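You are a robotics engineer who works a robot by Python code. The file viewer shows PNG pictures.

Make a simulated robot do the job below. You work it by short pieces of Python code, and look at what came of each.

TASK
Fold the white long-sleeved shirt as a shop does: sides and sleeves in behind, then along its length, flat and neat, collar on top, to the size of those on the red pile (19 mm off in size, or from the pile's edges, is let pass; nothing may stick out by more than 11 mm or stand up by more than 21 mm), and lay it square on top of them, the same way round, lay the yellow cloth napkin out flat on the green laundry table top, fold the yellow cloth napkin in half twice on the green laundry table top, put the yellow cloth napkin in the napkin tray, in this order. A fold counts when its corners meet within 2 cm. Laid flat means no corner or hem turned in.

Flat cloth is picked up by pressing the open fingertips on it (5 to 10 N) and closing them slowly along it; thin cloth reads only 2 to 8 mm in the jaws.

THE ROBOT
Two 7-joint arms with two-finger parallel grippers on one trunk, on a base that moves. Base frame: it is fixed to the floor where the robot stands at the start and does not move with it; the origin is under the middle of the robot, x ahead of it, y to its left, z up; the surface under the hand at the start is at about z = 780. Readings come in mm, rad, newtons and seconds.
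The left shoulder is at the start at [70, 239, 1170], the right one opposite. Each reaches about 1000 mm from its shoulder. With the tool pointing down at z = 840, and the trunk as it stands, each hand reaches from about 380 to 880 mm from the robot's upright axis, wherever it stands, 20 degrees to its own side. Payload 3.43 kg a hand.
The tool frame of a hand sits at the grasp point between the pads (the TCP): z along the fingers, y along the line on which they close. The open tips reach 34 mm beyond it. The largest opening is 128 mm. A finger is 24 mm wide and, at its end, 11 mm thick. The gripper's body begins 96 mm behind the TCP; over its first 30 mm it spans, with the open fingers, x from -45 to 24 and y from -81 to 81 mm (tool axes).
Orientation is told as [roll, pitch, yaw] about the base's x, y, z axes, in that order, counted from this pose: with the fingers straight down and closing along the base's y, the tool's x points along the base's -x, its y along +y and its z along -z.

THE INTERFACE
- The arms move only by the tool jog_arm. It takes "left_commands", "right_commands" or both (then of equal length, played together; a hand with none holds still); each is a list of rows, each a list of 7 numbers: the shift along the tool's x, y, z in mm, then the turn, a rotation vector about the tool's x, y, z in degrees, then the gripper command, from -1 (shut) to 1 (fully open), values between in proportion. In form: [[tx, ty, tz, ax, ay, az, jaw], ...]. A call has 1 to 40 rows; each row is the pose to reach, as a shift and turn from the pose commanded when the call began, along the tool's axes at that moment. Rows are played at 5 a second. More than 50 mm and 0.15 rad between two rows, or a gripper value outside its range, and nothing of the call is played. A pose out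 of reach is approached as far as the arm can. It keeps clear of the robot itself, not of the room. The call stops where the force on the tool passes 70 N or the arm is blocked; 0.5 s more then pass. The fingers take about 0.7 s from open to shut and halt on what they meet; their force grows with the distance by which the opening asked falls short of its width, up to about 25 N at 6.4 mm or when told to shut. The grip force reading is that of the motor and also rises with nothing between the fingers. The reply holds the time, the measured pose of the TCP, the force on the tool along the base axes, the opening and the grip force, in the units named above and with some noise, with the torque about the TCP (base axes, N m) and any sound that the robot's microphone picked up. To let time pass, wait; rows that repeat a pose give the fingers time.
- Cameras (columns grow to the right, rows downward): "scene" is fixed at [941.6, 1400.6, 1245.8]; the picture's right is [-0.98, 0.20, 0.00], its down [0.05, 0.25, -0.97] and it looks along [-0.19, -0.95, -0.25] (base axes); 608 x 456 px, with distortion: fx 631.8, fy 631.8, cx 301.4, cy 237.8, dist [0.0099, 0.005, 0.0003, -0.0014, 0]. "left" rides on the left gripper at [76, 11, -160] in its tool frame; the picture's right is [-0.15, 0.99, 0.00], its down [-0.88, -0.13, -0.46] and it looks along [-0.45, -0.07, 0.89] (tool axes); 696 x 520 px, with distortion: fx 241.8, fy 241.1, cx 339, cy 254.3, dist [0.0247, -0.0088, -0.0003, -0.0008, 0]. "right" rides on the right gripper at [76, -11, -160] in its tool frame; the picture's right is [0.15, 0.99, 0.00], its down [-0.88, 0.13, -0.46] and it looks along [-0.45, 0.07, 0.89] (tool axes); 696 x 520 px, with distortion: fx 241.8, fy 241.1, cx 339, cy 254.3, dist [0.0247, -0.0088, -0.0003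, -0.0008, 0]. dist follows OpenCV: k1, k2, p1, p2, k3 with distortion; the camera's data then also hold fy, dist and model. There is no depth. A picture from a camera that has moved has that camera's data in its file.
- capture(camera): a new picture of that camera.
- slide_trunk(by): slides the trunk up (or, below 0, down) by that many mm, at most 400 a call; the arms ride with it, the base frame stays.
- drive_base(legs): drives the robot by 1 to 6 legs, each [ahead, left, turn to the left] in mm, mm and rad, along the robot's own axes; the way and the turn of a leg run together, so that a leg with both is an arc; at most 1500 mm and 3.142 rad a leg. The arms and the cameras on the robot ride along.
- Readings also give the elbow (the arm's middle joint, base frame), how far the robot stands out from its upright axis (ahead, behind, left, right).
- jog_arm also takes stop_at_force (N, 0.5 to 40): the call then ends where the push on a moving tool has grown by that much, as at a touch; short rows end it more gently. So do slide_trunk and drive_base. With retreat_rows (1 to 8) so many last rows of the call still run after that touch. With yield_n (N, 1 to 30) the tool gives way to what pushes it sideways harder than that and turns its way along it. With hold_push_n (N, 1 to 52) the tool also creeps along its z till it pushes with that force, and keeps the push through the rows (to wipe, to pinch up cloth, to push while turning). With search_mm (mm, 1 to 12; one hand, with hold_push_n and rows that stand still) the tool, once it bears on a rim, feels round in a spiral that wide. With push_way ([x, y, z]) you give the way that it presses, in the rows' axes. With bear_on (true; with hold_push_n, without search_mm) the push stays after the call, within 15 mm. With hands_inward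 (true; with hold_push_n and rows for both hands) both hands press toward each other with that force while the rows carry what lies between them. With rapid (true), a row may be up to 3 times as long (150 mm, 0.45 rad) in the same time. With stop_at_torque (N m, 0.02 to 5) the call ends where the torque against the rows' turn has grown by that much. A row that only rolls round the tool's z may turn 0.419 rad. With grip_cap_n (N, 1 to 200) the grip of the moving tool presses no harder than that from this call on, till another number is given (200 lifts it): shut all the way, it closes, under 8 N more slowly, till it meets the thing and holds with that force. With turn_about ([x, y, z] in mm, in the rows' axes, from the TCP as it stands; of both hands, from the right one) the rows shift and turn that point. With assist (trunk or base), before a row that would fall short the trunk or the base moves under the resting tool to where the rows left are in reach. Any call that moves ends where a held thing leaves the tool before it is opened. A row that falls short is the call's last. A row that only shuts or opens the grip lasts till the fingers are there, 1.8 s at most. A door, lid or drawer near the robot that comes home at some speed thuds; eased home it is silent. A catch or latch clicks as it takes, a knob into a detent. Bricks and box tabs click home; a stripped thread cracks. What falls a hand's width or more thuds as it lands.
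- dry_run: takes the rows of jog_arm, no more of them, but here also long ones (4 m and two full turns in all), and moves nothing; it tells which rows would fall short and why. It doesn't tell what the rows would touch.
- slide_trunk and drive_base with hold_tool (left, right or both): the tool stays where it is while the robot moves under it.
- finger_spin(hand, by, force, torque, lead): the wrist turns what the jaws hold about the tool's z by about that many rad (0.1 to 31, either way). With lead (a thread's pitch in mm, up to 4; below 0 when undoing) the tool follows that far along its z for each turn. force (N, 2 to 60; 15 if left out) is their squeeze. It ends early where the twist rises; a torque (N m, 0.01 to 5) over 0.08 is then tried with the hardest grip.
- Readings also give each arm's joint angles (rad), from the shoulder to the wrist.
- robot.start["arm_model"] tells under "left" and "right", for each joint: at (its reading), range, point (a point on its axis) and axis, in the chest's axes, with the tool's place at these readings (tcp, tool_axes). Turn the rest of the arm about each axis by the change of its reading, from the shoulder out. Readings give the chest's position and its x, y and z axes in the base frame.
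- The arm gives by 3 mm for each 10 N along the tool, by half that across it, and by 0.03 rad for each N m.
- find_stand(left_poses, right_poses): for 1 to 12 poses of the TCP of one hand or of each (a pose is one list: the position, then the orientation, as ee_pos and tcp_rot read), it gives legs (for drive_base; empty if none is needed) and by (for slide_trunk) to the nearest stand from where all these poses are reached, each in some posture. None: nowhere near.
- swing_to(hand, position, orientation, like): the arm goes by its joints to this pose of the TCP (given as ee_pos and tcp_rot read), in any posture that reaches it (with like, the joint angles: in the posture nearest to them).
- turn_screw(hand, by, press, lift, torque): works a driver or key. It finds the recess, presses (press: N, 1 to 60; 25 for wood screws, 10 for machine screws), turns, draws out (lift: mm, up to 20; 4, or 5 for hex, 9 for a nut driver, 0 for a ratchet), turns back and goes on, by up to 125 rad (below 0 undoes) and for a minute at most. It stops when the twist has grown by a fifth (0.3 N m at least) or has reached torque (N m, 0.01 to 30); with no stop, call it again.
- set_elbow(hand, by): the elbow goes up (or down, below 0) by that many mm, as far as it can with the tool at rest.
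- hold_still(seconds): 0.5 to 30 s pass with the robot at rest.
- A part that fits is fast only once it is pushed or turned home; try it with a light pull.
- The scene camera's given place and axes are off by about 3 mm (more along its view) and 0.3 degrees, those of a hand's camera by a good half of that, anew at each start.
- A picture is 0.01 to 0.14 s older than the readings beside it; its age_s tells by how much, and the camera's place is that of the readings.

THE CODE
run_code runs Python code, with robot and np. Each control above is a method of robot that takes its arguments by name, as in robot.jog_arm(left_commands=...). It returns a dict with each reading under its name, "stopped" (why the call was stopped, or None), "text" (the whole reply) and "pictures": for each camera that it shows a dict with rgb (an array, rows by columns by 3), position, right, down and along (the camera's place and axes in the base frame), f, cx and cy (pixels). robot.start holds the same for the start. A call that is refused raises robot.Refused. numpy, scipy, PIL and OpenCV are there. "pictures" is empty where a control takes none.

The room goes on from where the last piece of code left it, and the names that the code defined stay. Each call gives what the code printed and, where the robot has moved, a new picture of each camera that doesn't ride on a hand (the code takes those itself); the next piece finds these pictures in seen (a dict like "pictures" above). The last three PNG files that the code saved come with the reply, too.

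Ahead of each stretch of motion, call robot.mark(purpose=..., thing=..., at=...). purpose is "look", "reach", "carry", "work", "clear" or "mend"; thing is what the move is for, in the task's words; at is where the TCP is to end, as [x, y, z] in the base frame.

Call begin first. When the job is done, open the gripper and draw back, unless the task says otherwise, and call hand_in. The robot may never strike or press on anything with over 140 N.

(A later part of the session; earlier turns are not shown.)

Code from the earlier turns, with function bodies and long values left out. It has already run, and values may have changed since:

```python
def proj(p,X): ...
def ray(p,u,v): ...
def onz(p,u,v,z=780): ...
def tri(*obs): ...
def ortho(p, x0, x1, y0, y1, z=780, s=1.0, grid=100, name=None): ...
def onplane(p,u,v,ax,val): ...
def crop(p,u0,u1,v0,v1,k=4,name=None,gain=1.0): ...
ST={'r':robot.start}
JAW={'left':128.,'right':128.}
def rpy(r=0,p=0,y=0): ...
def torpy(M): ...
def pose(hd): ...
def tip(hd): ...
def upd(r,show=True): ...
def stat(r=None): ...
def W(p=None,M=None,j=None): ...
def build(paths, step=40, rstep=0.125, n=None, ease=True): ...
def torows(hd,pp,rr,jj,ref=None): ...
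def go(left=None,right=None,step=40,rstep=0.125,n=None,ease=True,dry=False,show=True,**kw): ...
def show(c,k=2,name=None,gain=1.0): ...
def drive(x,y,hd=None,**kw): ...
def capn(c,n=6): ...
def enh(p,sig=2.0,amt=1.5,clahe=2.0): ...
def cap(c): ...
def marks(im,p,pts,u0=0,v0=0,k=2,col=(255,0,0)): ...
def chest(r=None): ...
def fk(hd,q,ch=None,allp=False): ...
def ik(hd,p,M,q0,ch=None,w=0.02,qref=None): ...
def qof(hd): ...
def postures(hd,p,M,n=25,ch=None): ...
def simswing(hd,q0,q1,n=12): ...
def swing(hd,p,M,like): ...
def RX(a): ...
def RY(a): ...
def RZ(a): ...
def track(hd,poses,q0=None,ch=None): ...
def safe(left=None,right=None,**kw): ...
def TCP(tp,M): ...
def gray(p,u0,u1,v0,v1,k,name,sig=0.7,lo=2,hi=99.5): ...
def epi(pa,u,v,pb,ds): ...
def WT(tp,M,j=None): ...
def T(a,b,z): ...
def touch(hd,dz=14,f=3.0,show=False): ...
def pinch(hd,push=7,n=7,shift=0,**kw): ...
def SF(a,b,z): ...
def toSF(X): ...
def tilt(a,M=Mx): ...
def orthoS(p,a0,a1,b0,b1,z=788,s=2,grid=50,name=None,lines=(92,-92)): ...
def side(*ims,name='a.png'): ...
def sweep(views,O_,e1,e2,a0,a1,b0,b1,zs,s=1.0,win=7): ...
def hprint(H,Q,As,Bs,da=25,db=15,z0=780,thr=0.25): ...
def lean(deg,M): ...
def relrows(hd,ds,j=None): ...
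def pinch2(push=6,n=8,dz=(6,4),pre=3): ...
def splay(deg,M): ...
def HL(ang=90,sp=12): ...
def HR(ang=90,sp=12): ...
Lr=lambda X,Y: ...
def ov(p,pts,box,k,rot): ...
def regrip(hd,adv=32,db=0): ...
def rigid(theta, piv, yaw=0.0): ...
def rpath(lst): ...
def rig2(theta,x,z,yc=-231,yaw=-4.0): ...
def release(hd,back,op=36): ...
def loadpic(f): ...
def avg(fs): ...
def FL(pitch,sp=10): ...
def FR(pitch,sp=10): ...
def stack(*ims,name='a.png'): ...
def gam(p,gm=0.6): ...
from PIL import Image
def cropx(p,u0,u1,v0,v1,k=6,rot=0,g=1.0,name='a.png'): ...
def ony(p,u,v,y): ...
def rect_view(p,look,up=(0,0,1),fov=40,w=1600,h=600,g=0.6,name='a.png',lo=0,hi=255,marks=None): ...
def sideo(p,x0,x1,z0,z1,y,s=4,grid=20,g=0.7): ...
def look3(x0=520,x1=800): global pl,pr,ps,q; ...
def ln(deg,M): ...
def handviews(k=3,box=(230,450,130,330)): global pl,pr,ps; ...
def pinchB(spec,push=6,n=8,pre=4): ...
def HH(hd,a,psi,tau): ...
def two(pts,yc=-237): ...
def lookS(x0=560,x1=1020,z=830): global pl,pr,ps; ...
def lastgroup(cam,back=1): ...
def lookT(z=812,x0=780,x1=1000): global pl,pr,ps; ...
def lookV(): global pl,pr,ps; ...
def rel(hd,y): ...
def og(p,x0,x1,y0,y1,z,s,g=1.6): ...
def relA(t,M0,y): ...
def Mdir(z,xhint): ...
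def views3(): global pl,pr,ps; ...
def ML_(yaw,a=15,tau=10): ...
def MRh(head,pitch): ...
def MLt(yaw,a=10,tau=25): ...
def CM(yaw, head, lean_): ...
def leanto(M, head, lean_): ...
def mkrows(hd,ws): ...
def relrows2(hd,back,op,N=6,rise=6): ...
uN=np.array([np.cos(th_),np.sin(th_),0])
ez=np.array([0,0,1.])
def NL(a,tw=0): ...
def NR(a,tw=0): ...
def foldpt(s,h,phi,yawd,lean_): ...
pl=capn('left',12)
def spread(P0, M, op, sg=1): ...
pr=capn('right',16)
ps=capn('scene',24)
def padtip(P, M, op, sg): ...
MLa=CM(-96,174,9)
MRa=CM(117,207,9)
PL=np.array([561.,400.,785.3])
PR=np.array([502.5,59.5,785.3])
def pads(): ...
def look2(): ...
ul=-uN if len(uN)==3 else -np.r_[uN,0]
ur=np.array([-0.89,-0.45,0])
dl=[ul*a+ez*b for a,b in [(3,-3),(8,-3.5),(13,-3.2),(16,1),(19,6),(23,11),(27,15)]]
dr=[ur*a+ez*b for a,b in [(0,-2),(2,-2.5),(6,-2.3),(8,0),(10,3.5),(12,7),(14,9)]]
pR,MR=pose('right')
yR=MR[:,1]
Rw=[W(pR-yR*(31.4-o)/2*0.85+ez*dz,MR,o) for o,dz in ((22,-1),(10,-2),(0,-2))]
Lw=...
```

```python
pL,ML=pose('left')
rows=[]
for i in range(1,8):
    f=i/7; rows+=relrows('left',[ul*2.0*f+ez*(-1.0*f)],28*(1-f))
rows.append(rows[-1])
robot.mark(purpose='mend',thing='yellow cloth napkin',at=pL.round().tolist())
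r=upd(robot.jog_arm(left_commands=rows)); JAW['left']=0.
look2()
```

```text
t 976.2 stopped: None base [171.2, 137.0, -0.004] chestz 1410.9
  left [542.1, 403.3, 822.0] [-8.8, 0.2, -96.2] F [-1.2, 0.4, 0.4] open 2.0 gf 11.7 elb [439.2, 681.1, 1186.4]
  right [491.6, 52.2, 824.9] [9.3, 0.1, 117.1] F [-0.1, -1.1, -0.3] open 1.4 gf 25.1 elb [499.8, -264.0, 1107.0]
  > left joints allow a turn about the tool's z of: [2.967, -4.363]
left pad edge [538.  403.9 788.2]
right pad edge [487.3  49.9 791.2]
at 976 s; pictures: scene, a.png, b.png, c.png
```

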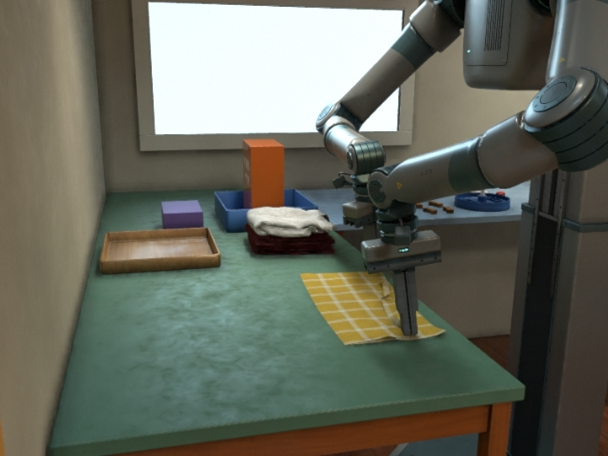

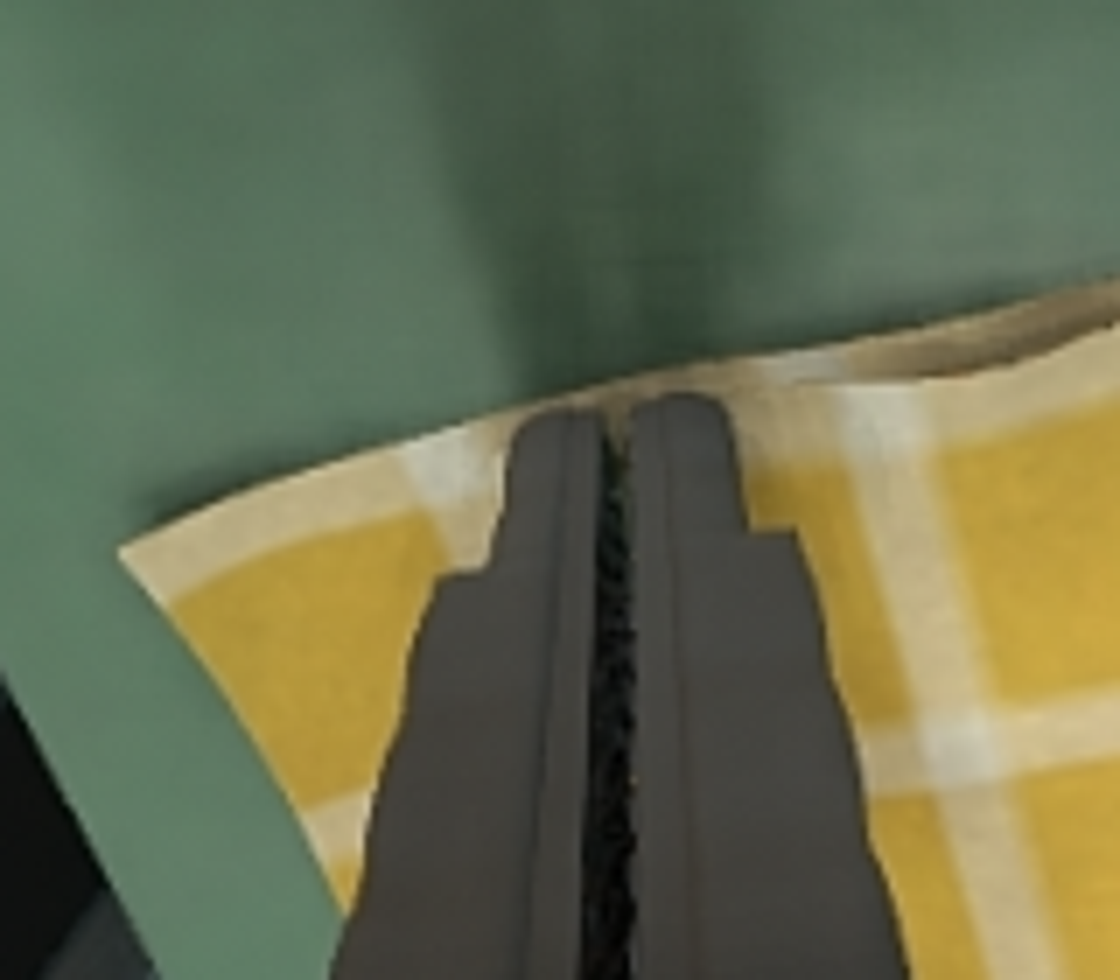

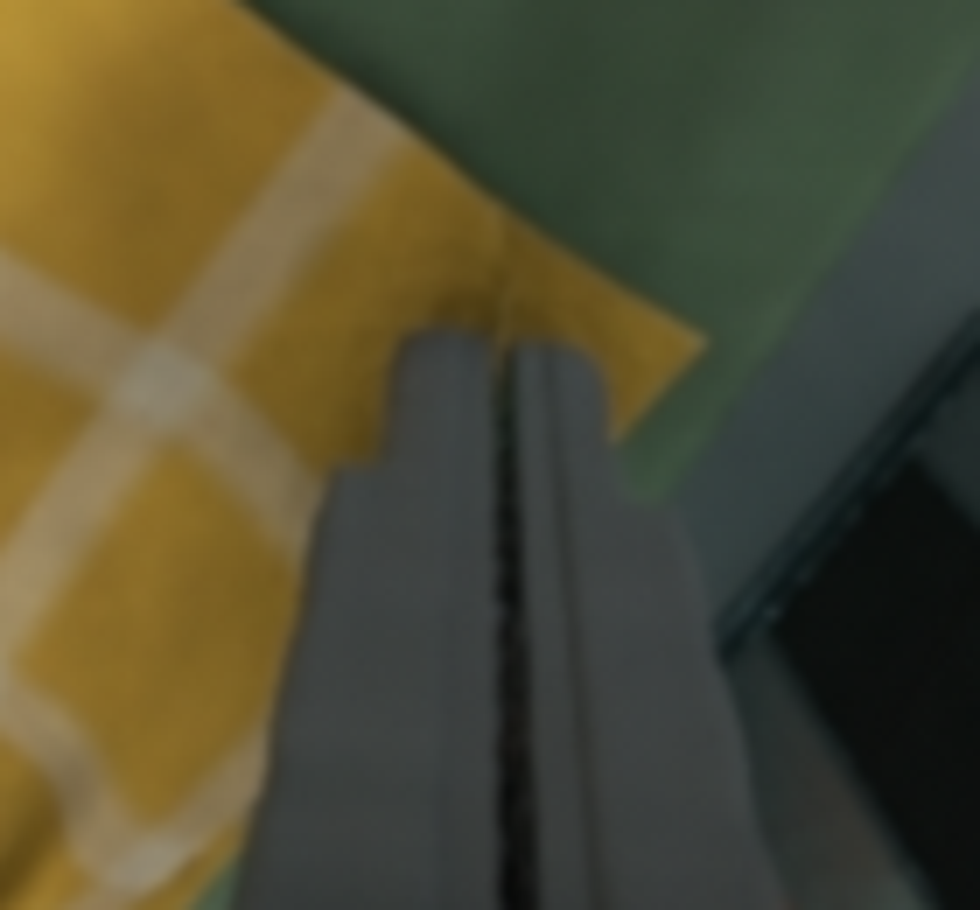

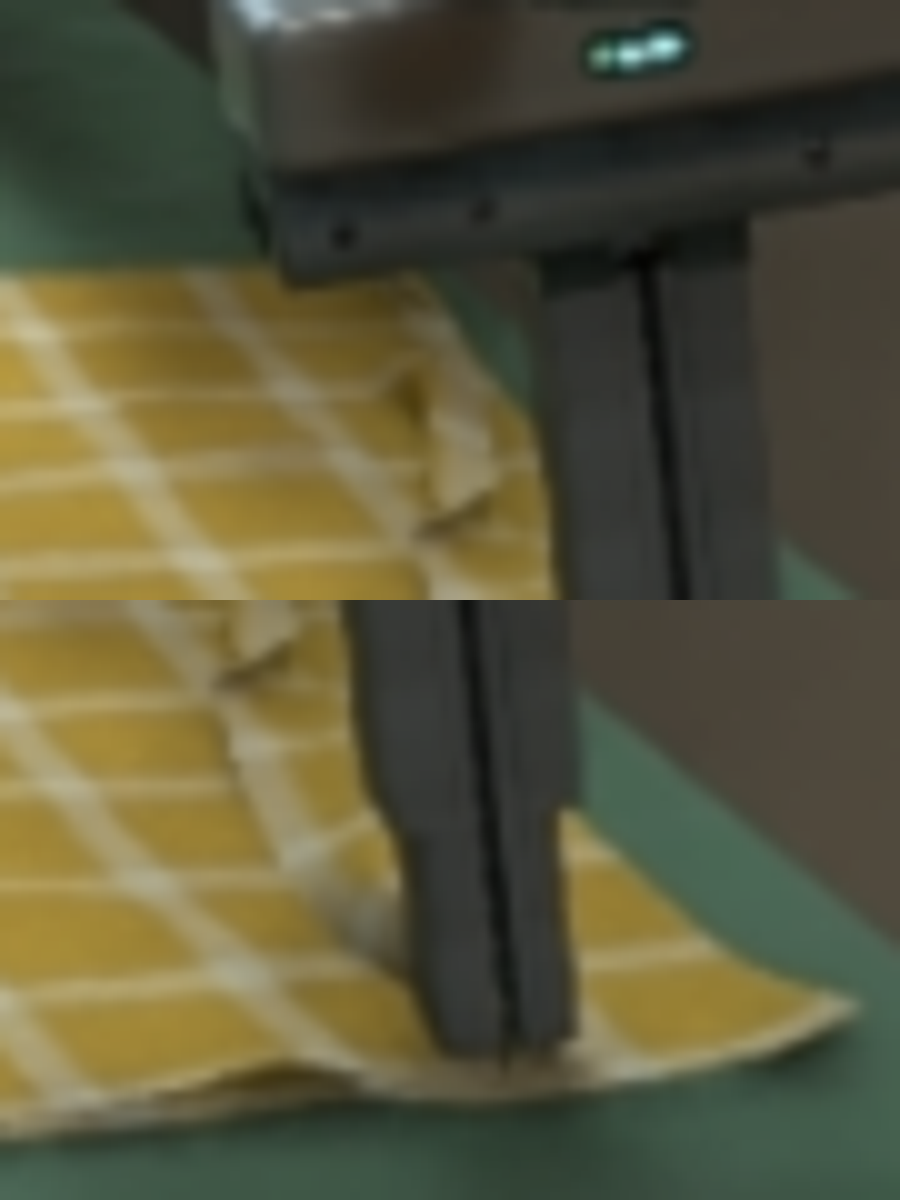

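```python
tl,tr_=tip('left'),tip('right'); print(tl,tr_)
Lw=[WT((534,404,803),CM(-96,174,3),0),WT((521,405,817),CM(-96,-6,10),0),WT((505,407,822),CM(-96,-6,24),0)]
Rw=[WT((485,47,797),CM(117,207,2),0),WT((482,41,802),CM(117,27,12),0),WT((479,35,805),CM(117,27,26),0)]
robot.mark(purpose='mend',thing='yellow cloth napkin',at=Lw[-1][0].round().tolist())
safe(left=Lw,right=Rw,n=9)
def look3():
    views3(); print(tip('left').round(1),tip('right').round(1))
    cropx(pl,220,480,90,330,5,name='a.png');cropx(pr,220,460,90,330,5,name='b.png')
    cropx(ps,280,470,240,360,6,name='c.png')
look3()
```

```text
[537.  404.  788.4] [486.7  49.6 791.3]
dry 9 every row is in reach
t 978.5 stopped: None base [171.2, 137.0, -0.004] chestz 1409.8
  left [492.6, 408.7, 854.5] [23.8, -0.1, -96.2] F [0.1, 1.0, -0.3] open 2.0 gf 12.4 elb [340.3, 731.6, 1184.7]
  right [464.5, 28.6, 837.4] [-26.1, 0.0, 116.8] F [-0.6, -0.7, 0.6] open 1.4 gf 25.0 elb [398.1, -354.5, 1099.1]
  > left joints allow a turn about the tool's z of: [3.491, -4.887]
  > right joints allow a turn about the tool's z of: [4.712, -3.491]
[506.2 407.2 823.4] [477.9  35.3 806.9]
at 979 s; pictures: scene, a.png, b.png, c.png
```

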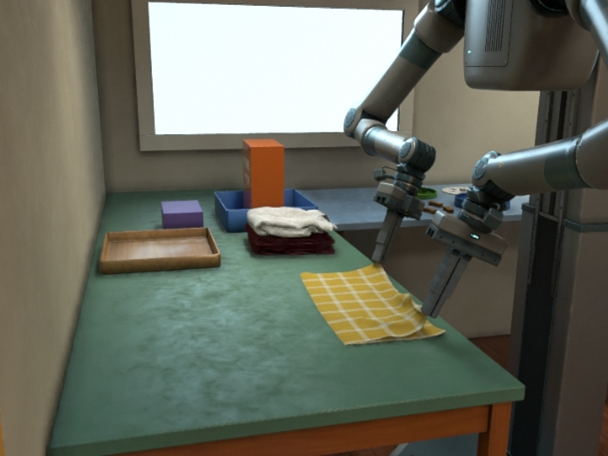

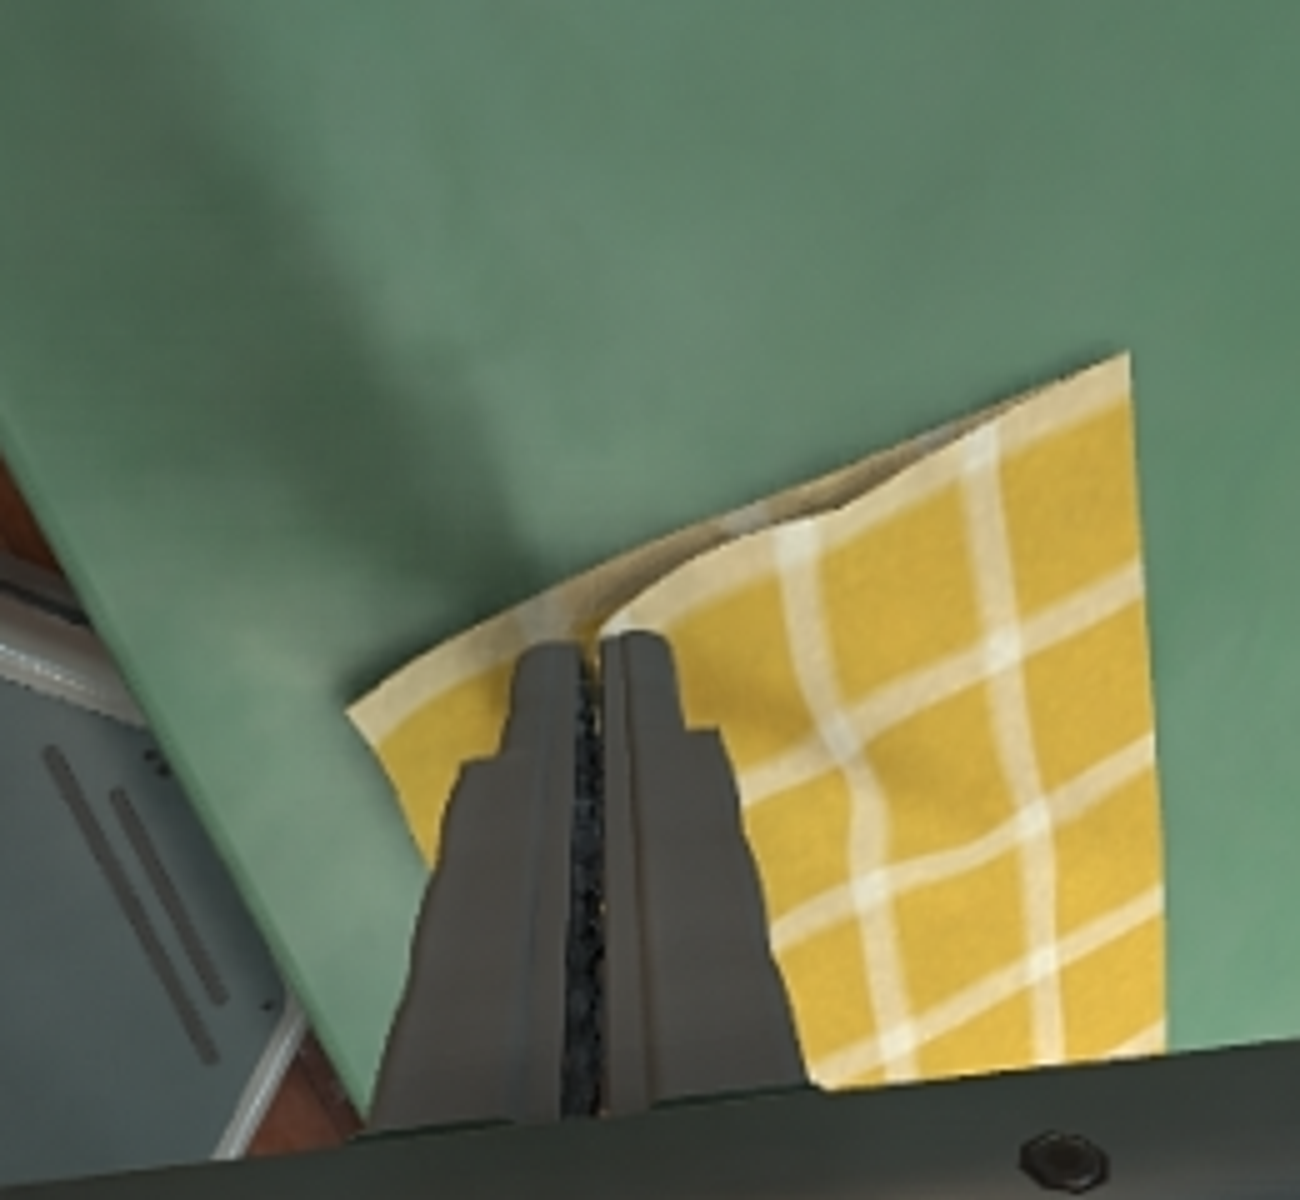

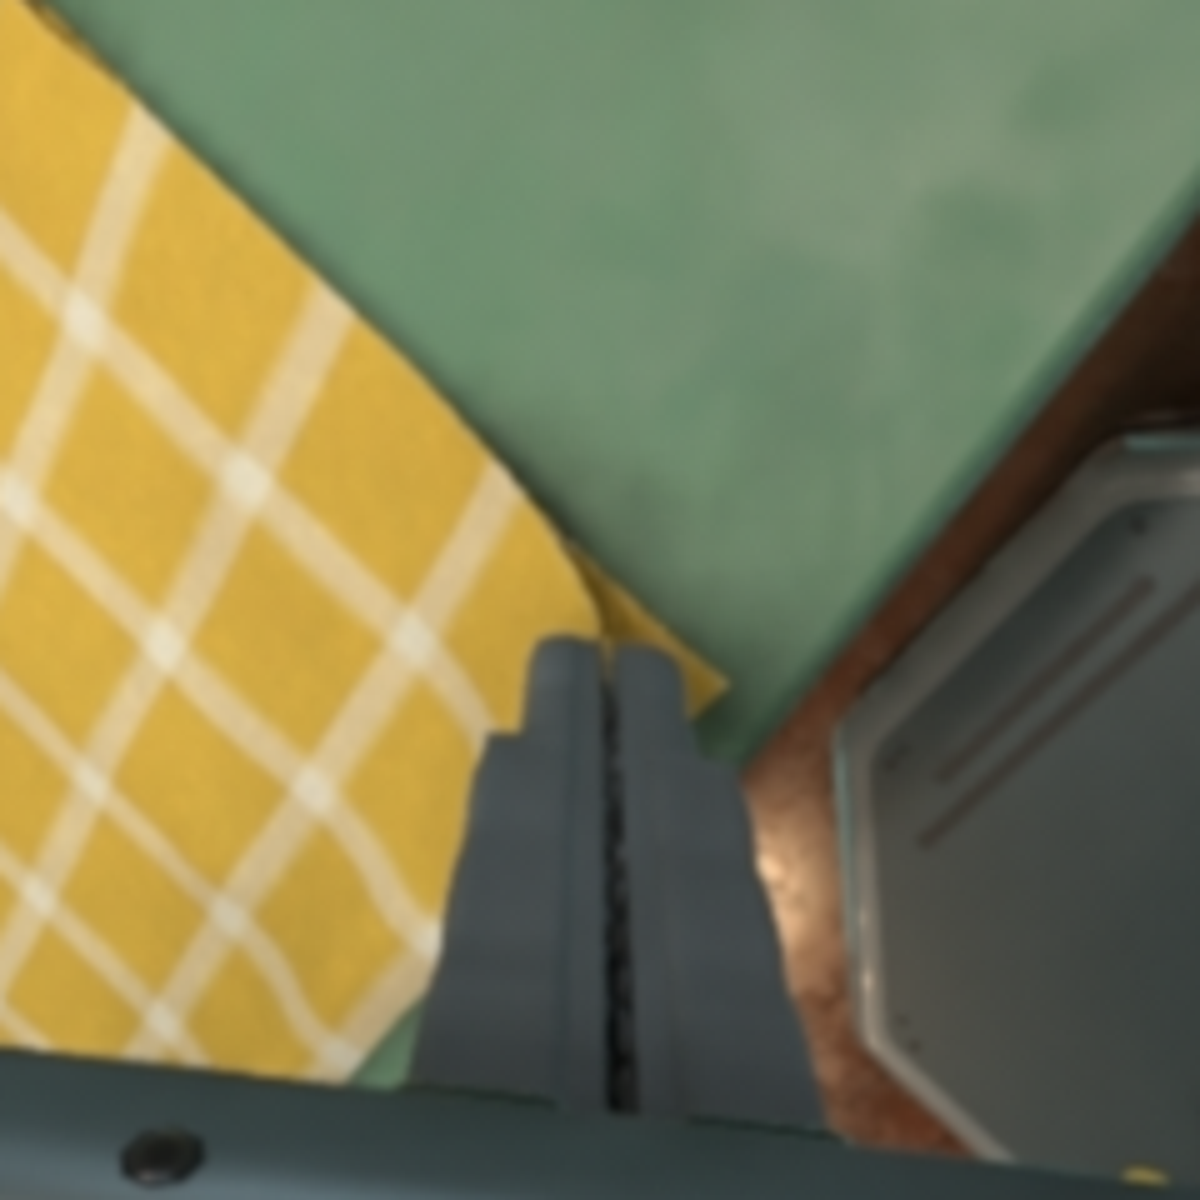

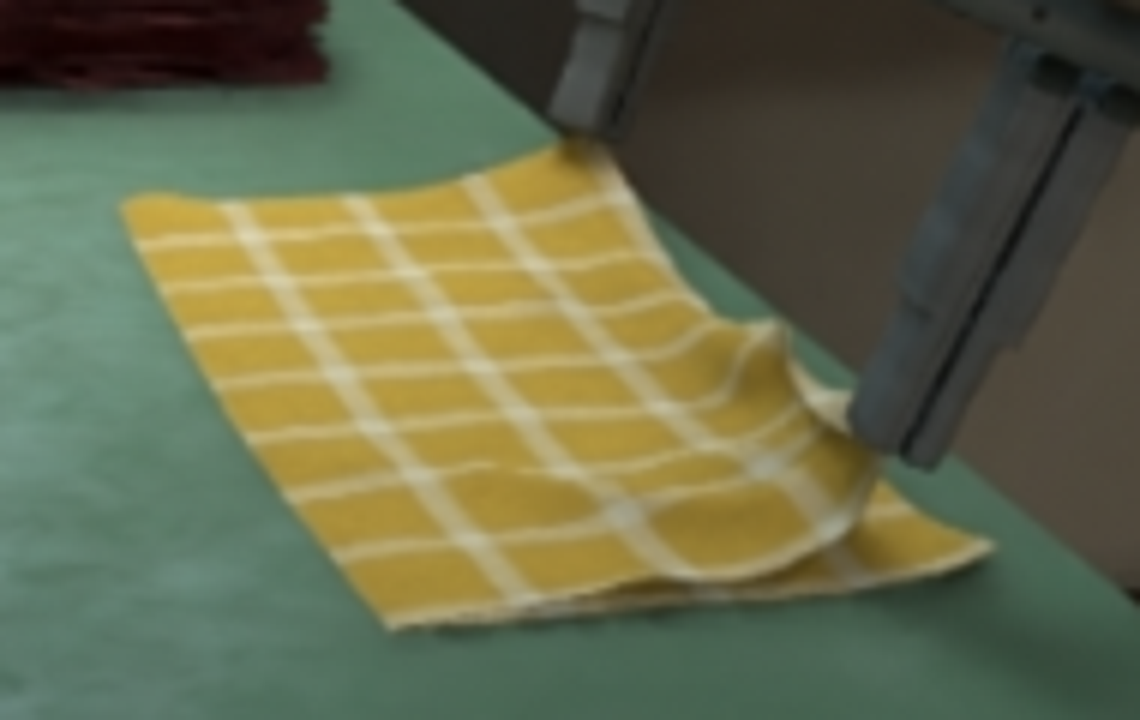

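```python
og(pl,430,720,-10,440,784,2.6,1.2).save('a.png')
og(pr,430,720,-10,440,784,2.6,1.2).save('b.png')
print('A',tri((pl,220+345/5,90+712/5),(ps,280+997/6,240+545/6)),'C',onz(pr,220+733/5,90+685/5,781))
print('foldL',onz(pl,220+1130/5,90+350/5,783))
print('hem bump',onz(ps,280+775/6,240+322/6,800),onz(ps,280+775/6,240+322/6,810))
cropx(ps,380,450,280,350,14,name='c.png')
```

```text
A (array([468.1, 410. , 793.7]), [array([0.9, 0.2]), array([0.4, 0.2])]) C [463.   26.6 781. ]
foldL [663.1 417.7 783. ]
hem bump [468.6 224.1 800. ] [479.2 250.5 810. ]
at 979 s; pictures: a.png, b.png, c.png
```

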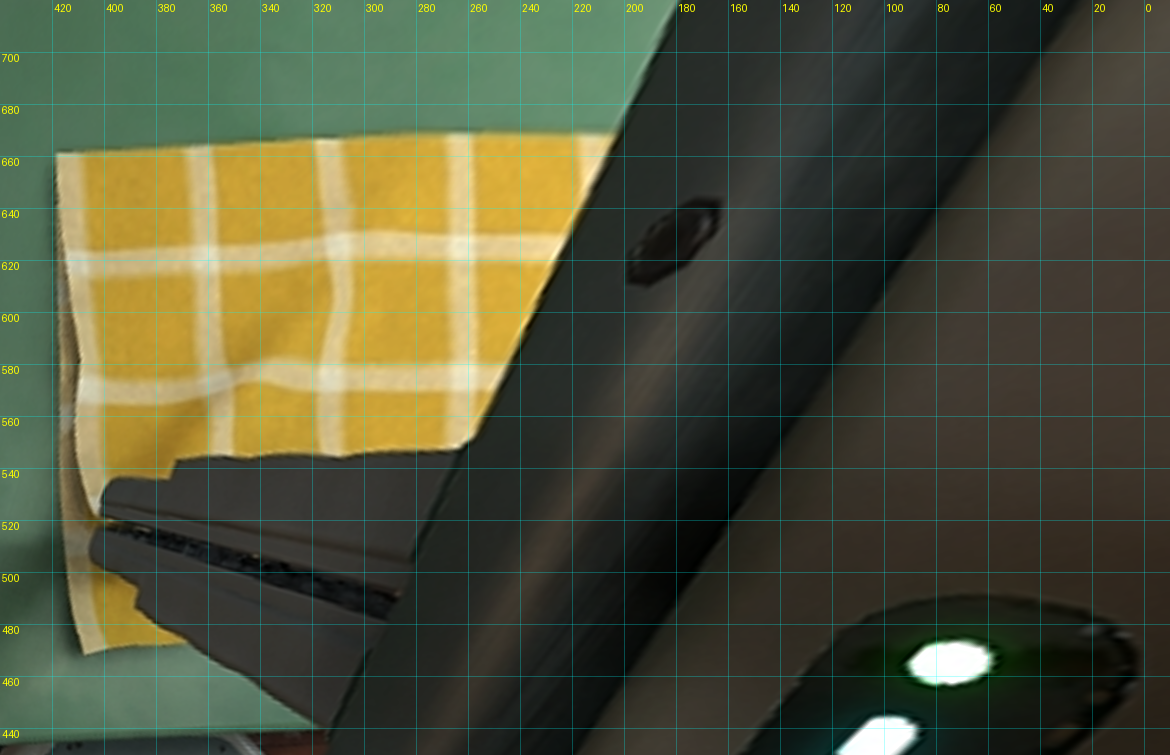

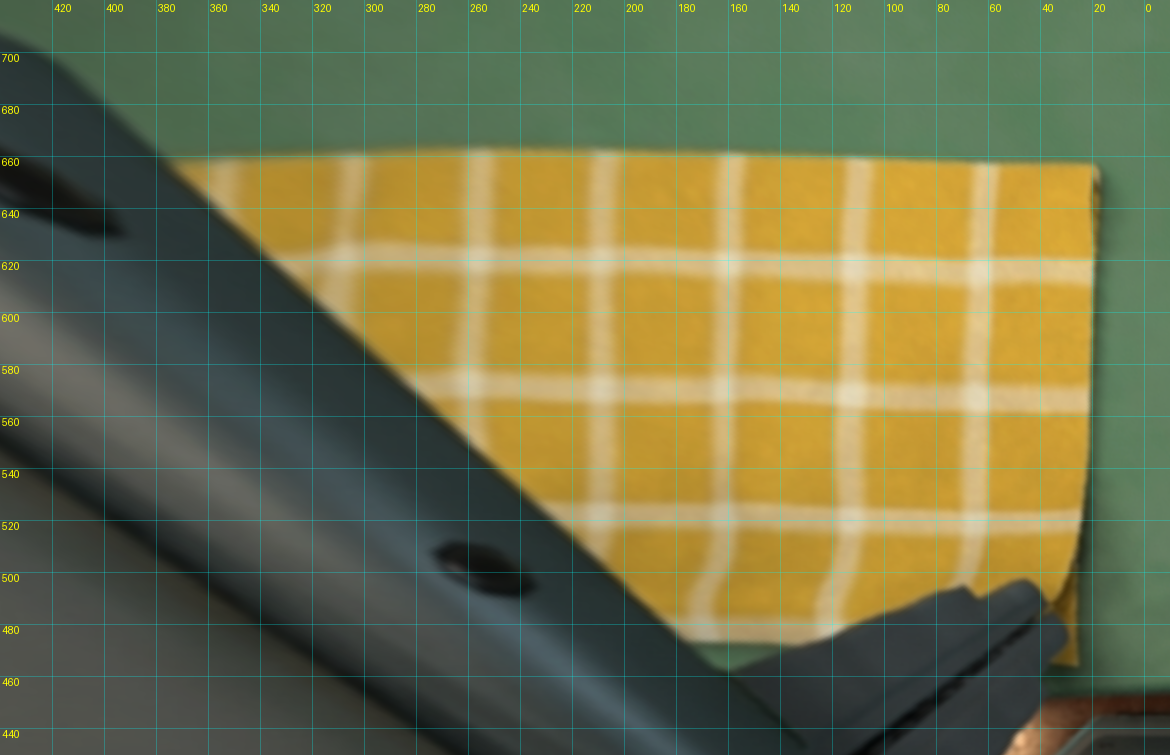

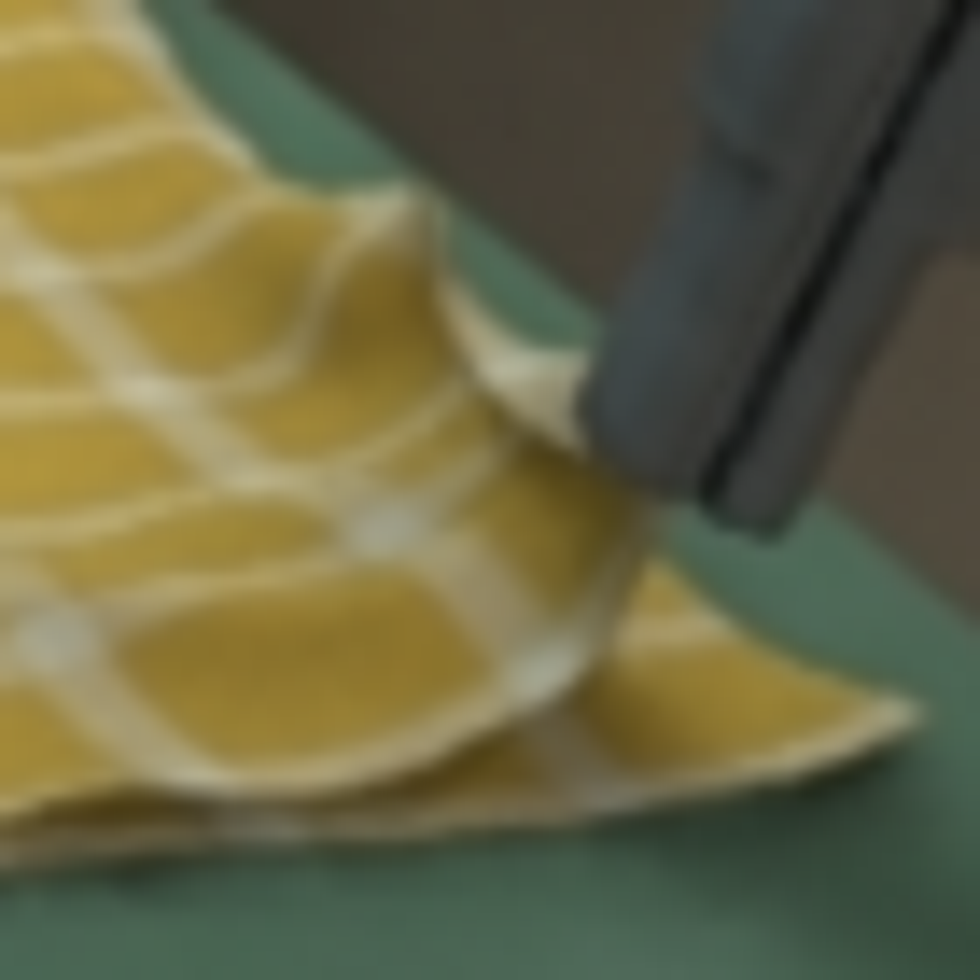

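```python
ML5=CM(-104,-14,52); MR5=CM(117,27,50)
Lw=[WT((499,408,810),CM(-100,-10,38),0),WT((493,409,795),ML5,0)]
Rw=[WT((475,30,801),CM(117,27,38),0),WT((473,26,794.5),MR5,0)]
robot.mark(purpose='work',thing='yellow cloth napkin',at=Lw[-1][0].round().tolist())
safe(left=Lw,right=Rw,n=7)
look3()
```

```text
dry 7 every row is in reach
t 980.5 stopped: None base [171.2, 137.0, -0.004] chestz 1411.0
  left [464.7, 414.5, 814.2] [52.2, 0.2, -103.9] F [0.4, -0.8, 0.3] open 2.0 gf 12.4 elb [264.2, 729.2, 1163.1]
  right [449.4, 14.7, 816.0] [-49.8, 0.2, 116.9] F [-0.4, 0.0, -0.1] open 1.4 gf 24.7 elb [321.3, -377.7, 1090.9]
  > left joints allow a turn about the tool's z of: [3.665, -5.585]
  > right joints allow a turn about the tool's z of: [5.585, -3.491]
[490.8 408.1 793.4] [472.6  26.4 794.1]
at 981 s; pictures: scene, a.png, b.png, c.png
```

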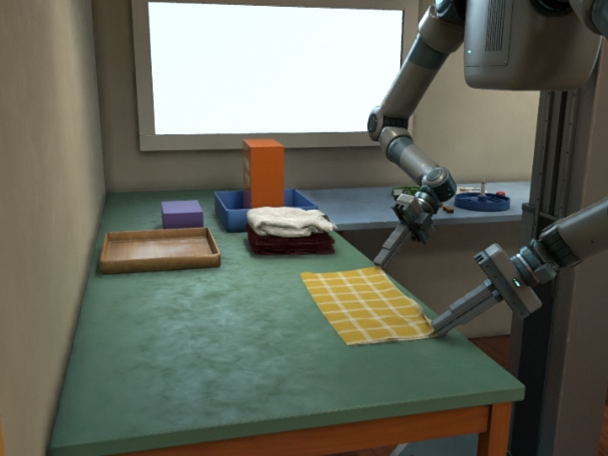

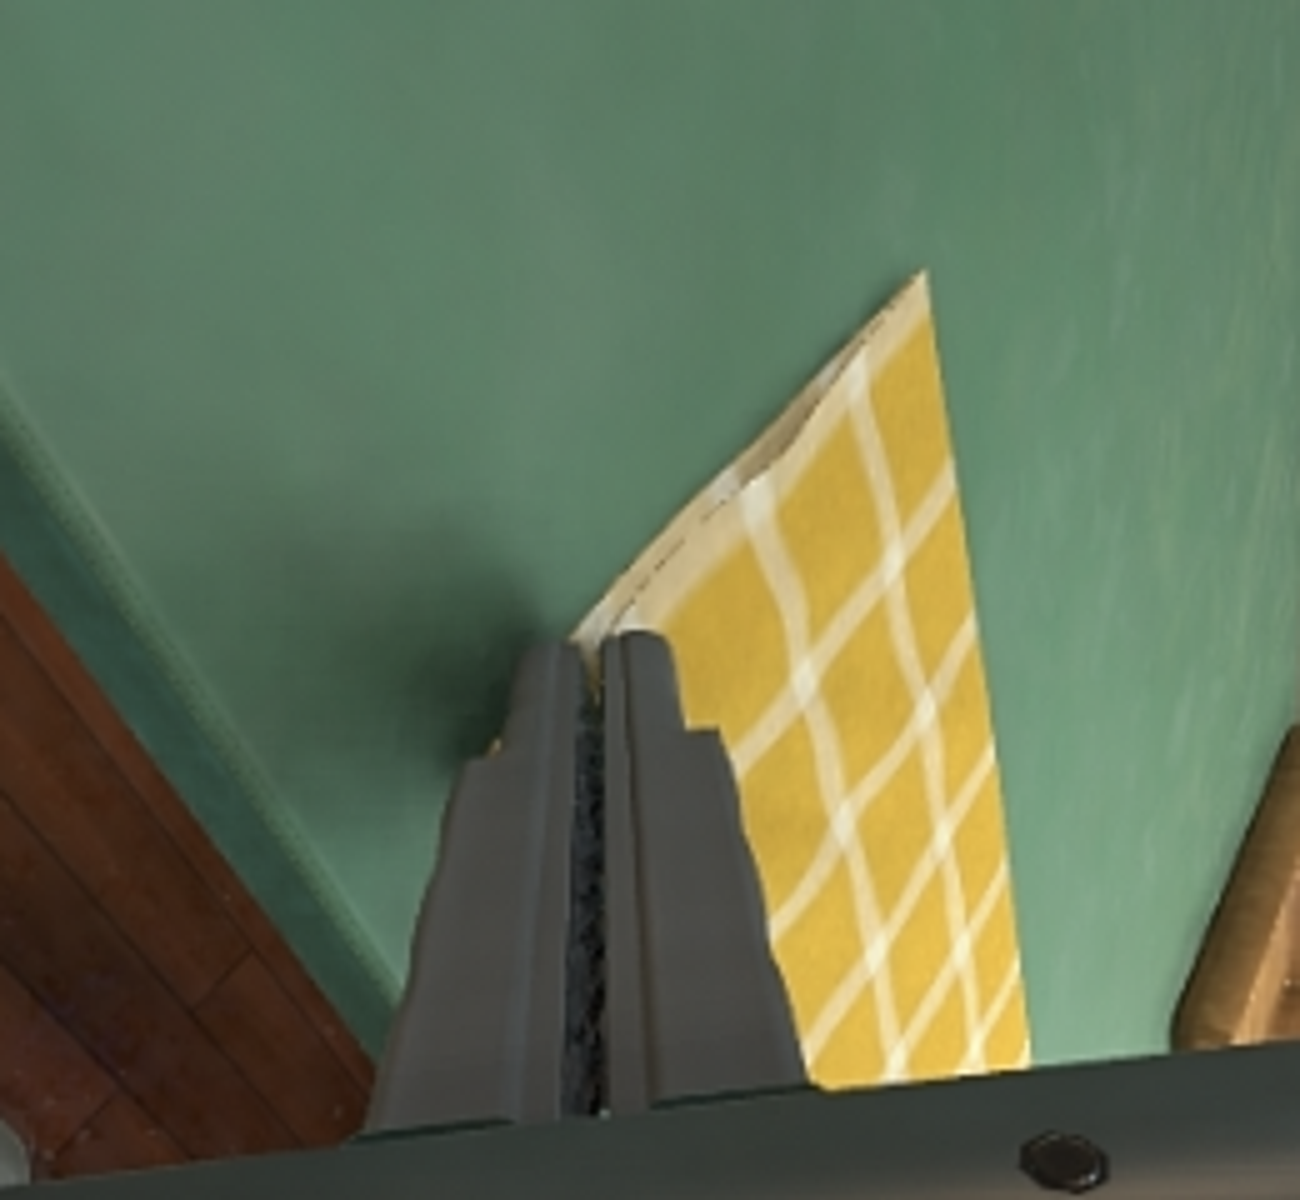

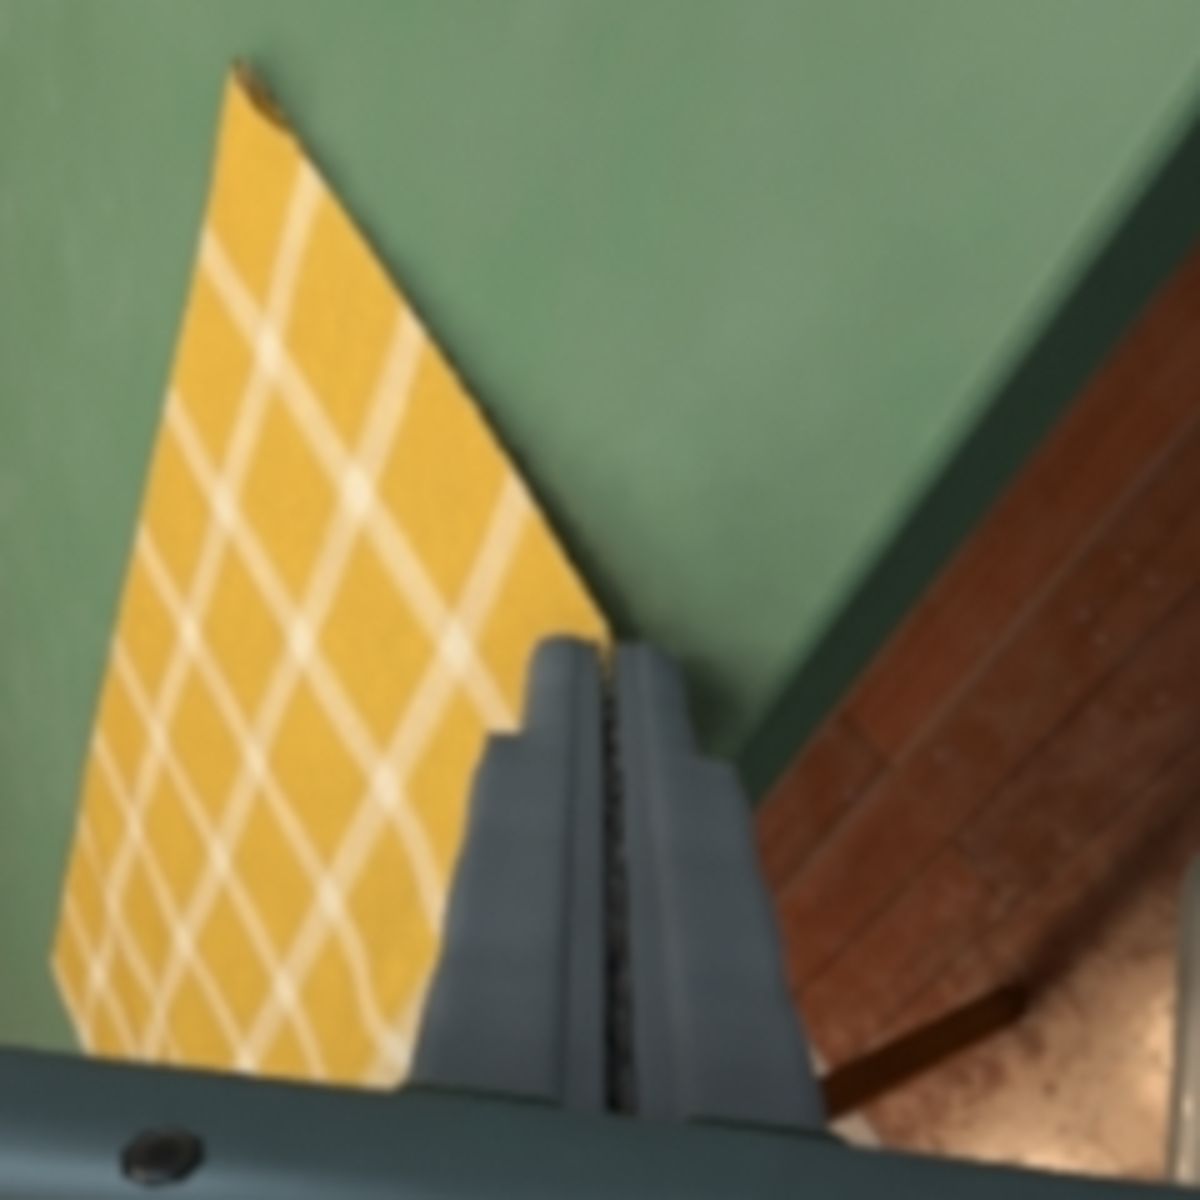

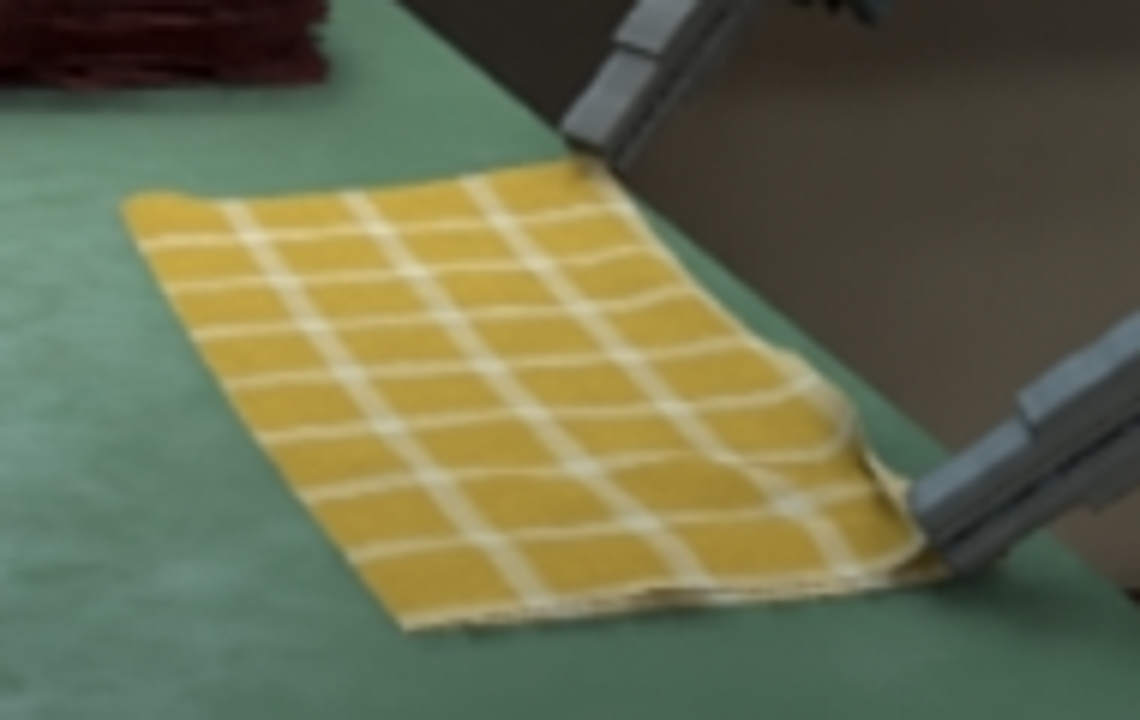

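```python
rl=relrows2('left',40,20,6,2); rr_=relrows2('right',26,16,6,3)
robot.mark(purpose='clear',thing='yellow cloth napkin',at=(pose('left')[0]+[-35,10,10]).round().tolist())
r=upd(robot.jog_arm(left_commands=rl[:2],right_commands=rr_[:2])); JAW['left']=20.;JAW['right']=16.
look3(); cropx(ps,400,460,295,350,16,name='c.png');cropx(pl,300,400,190,280,10,name='a.png')
```

```text
t 981.6 stopped: None base [171.2, 137.0, -0.004] chestz 1410.8
  left [471.1, 411.9, 820.9] [52.0, 0.1, -103.9] F [-0.8, -0.9, -1.0] open 20.2 gf 0.1 elb [270.5, 730.4, 1166.0]
  right [453.7, 17.4, 821.5] [-49.8, 0.2, 116.9] F [-0.6, 0.0, 0.3] open 16.1 gf 0.0 elb [326.4, -381.7, 1094.2]
  > left joints allow a turn about the tool's z of: [3.665, -5.585]
  > right joints allow a turn about the tool's z of: [5.585, -3.491]
[497.1 405.5 800. ] [476.9  29.1 799.6]
at 982 s; pictures: scene, b.png, c.png, a.png
```

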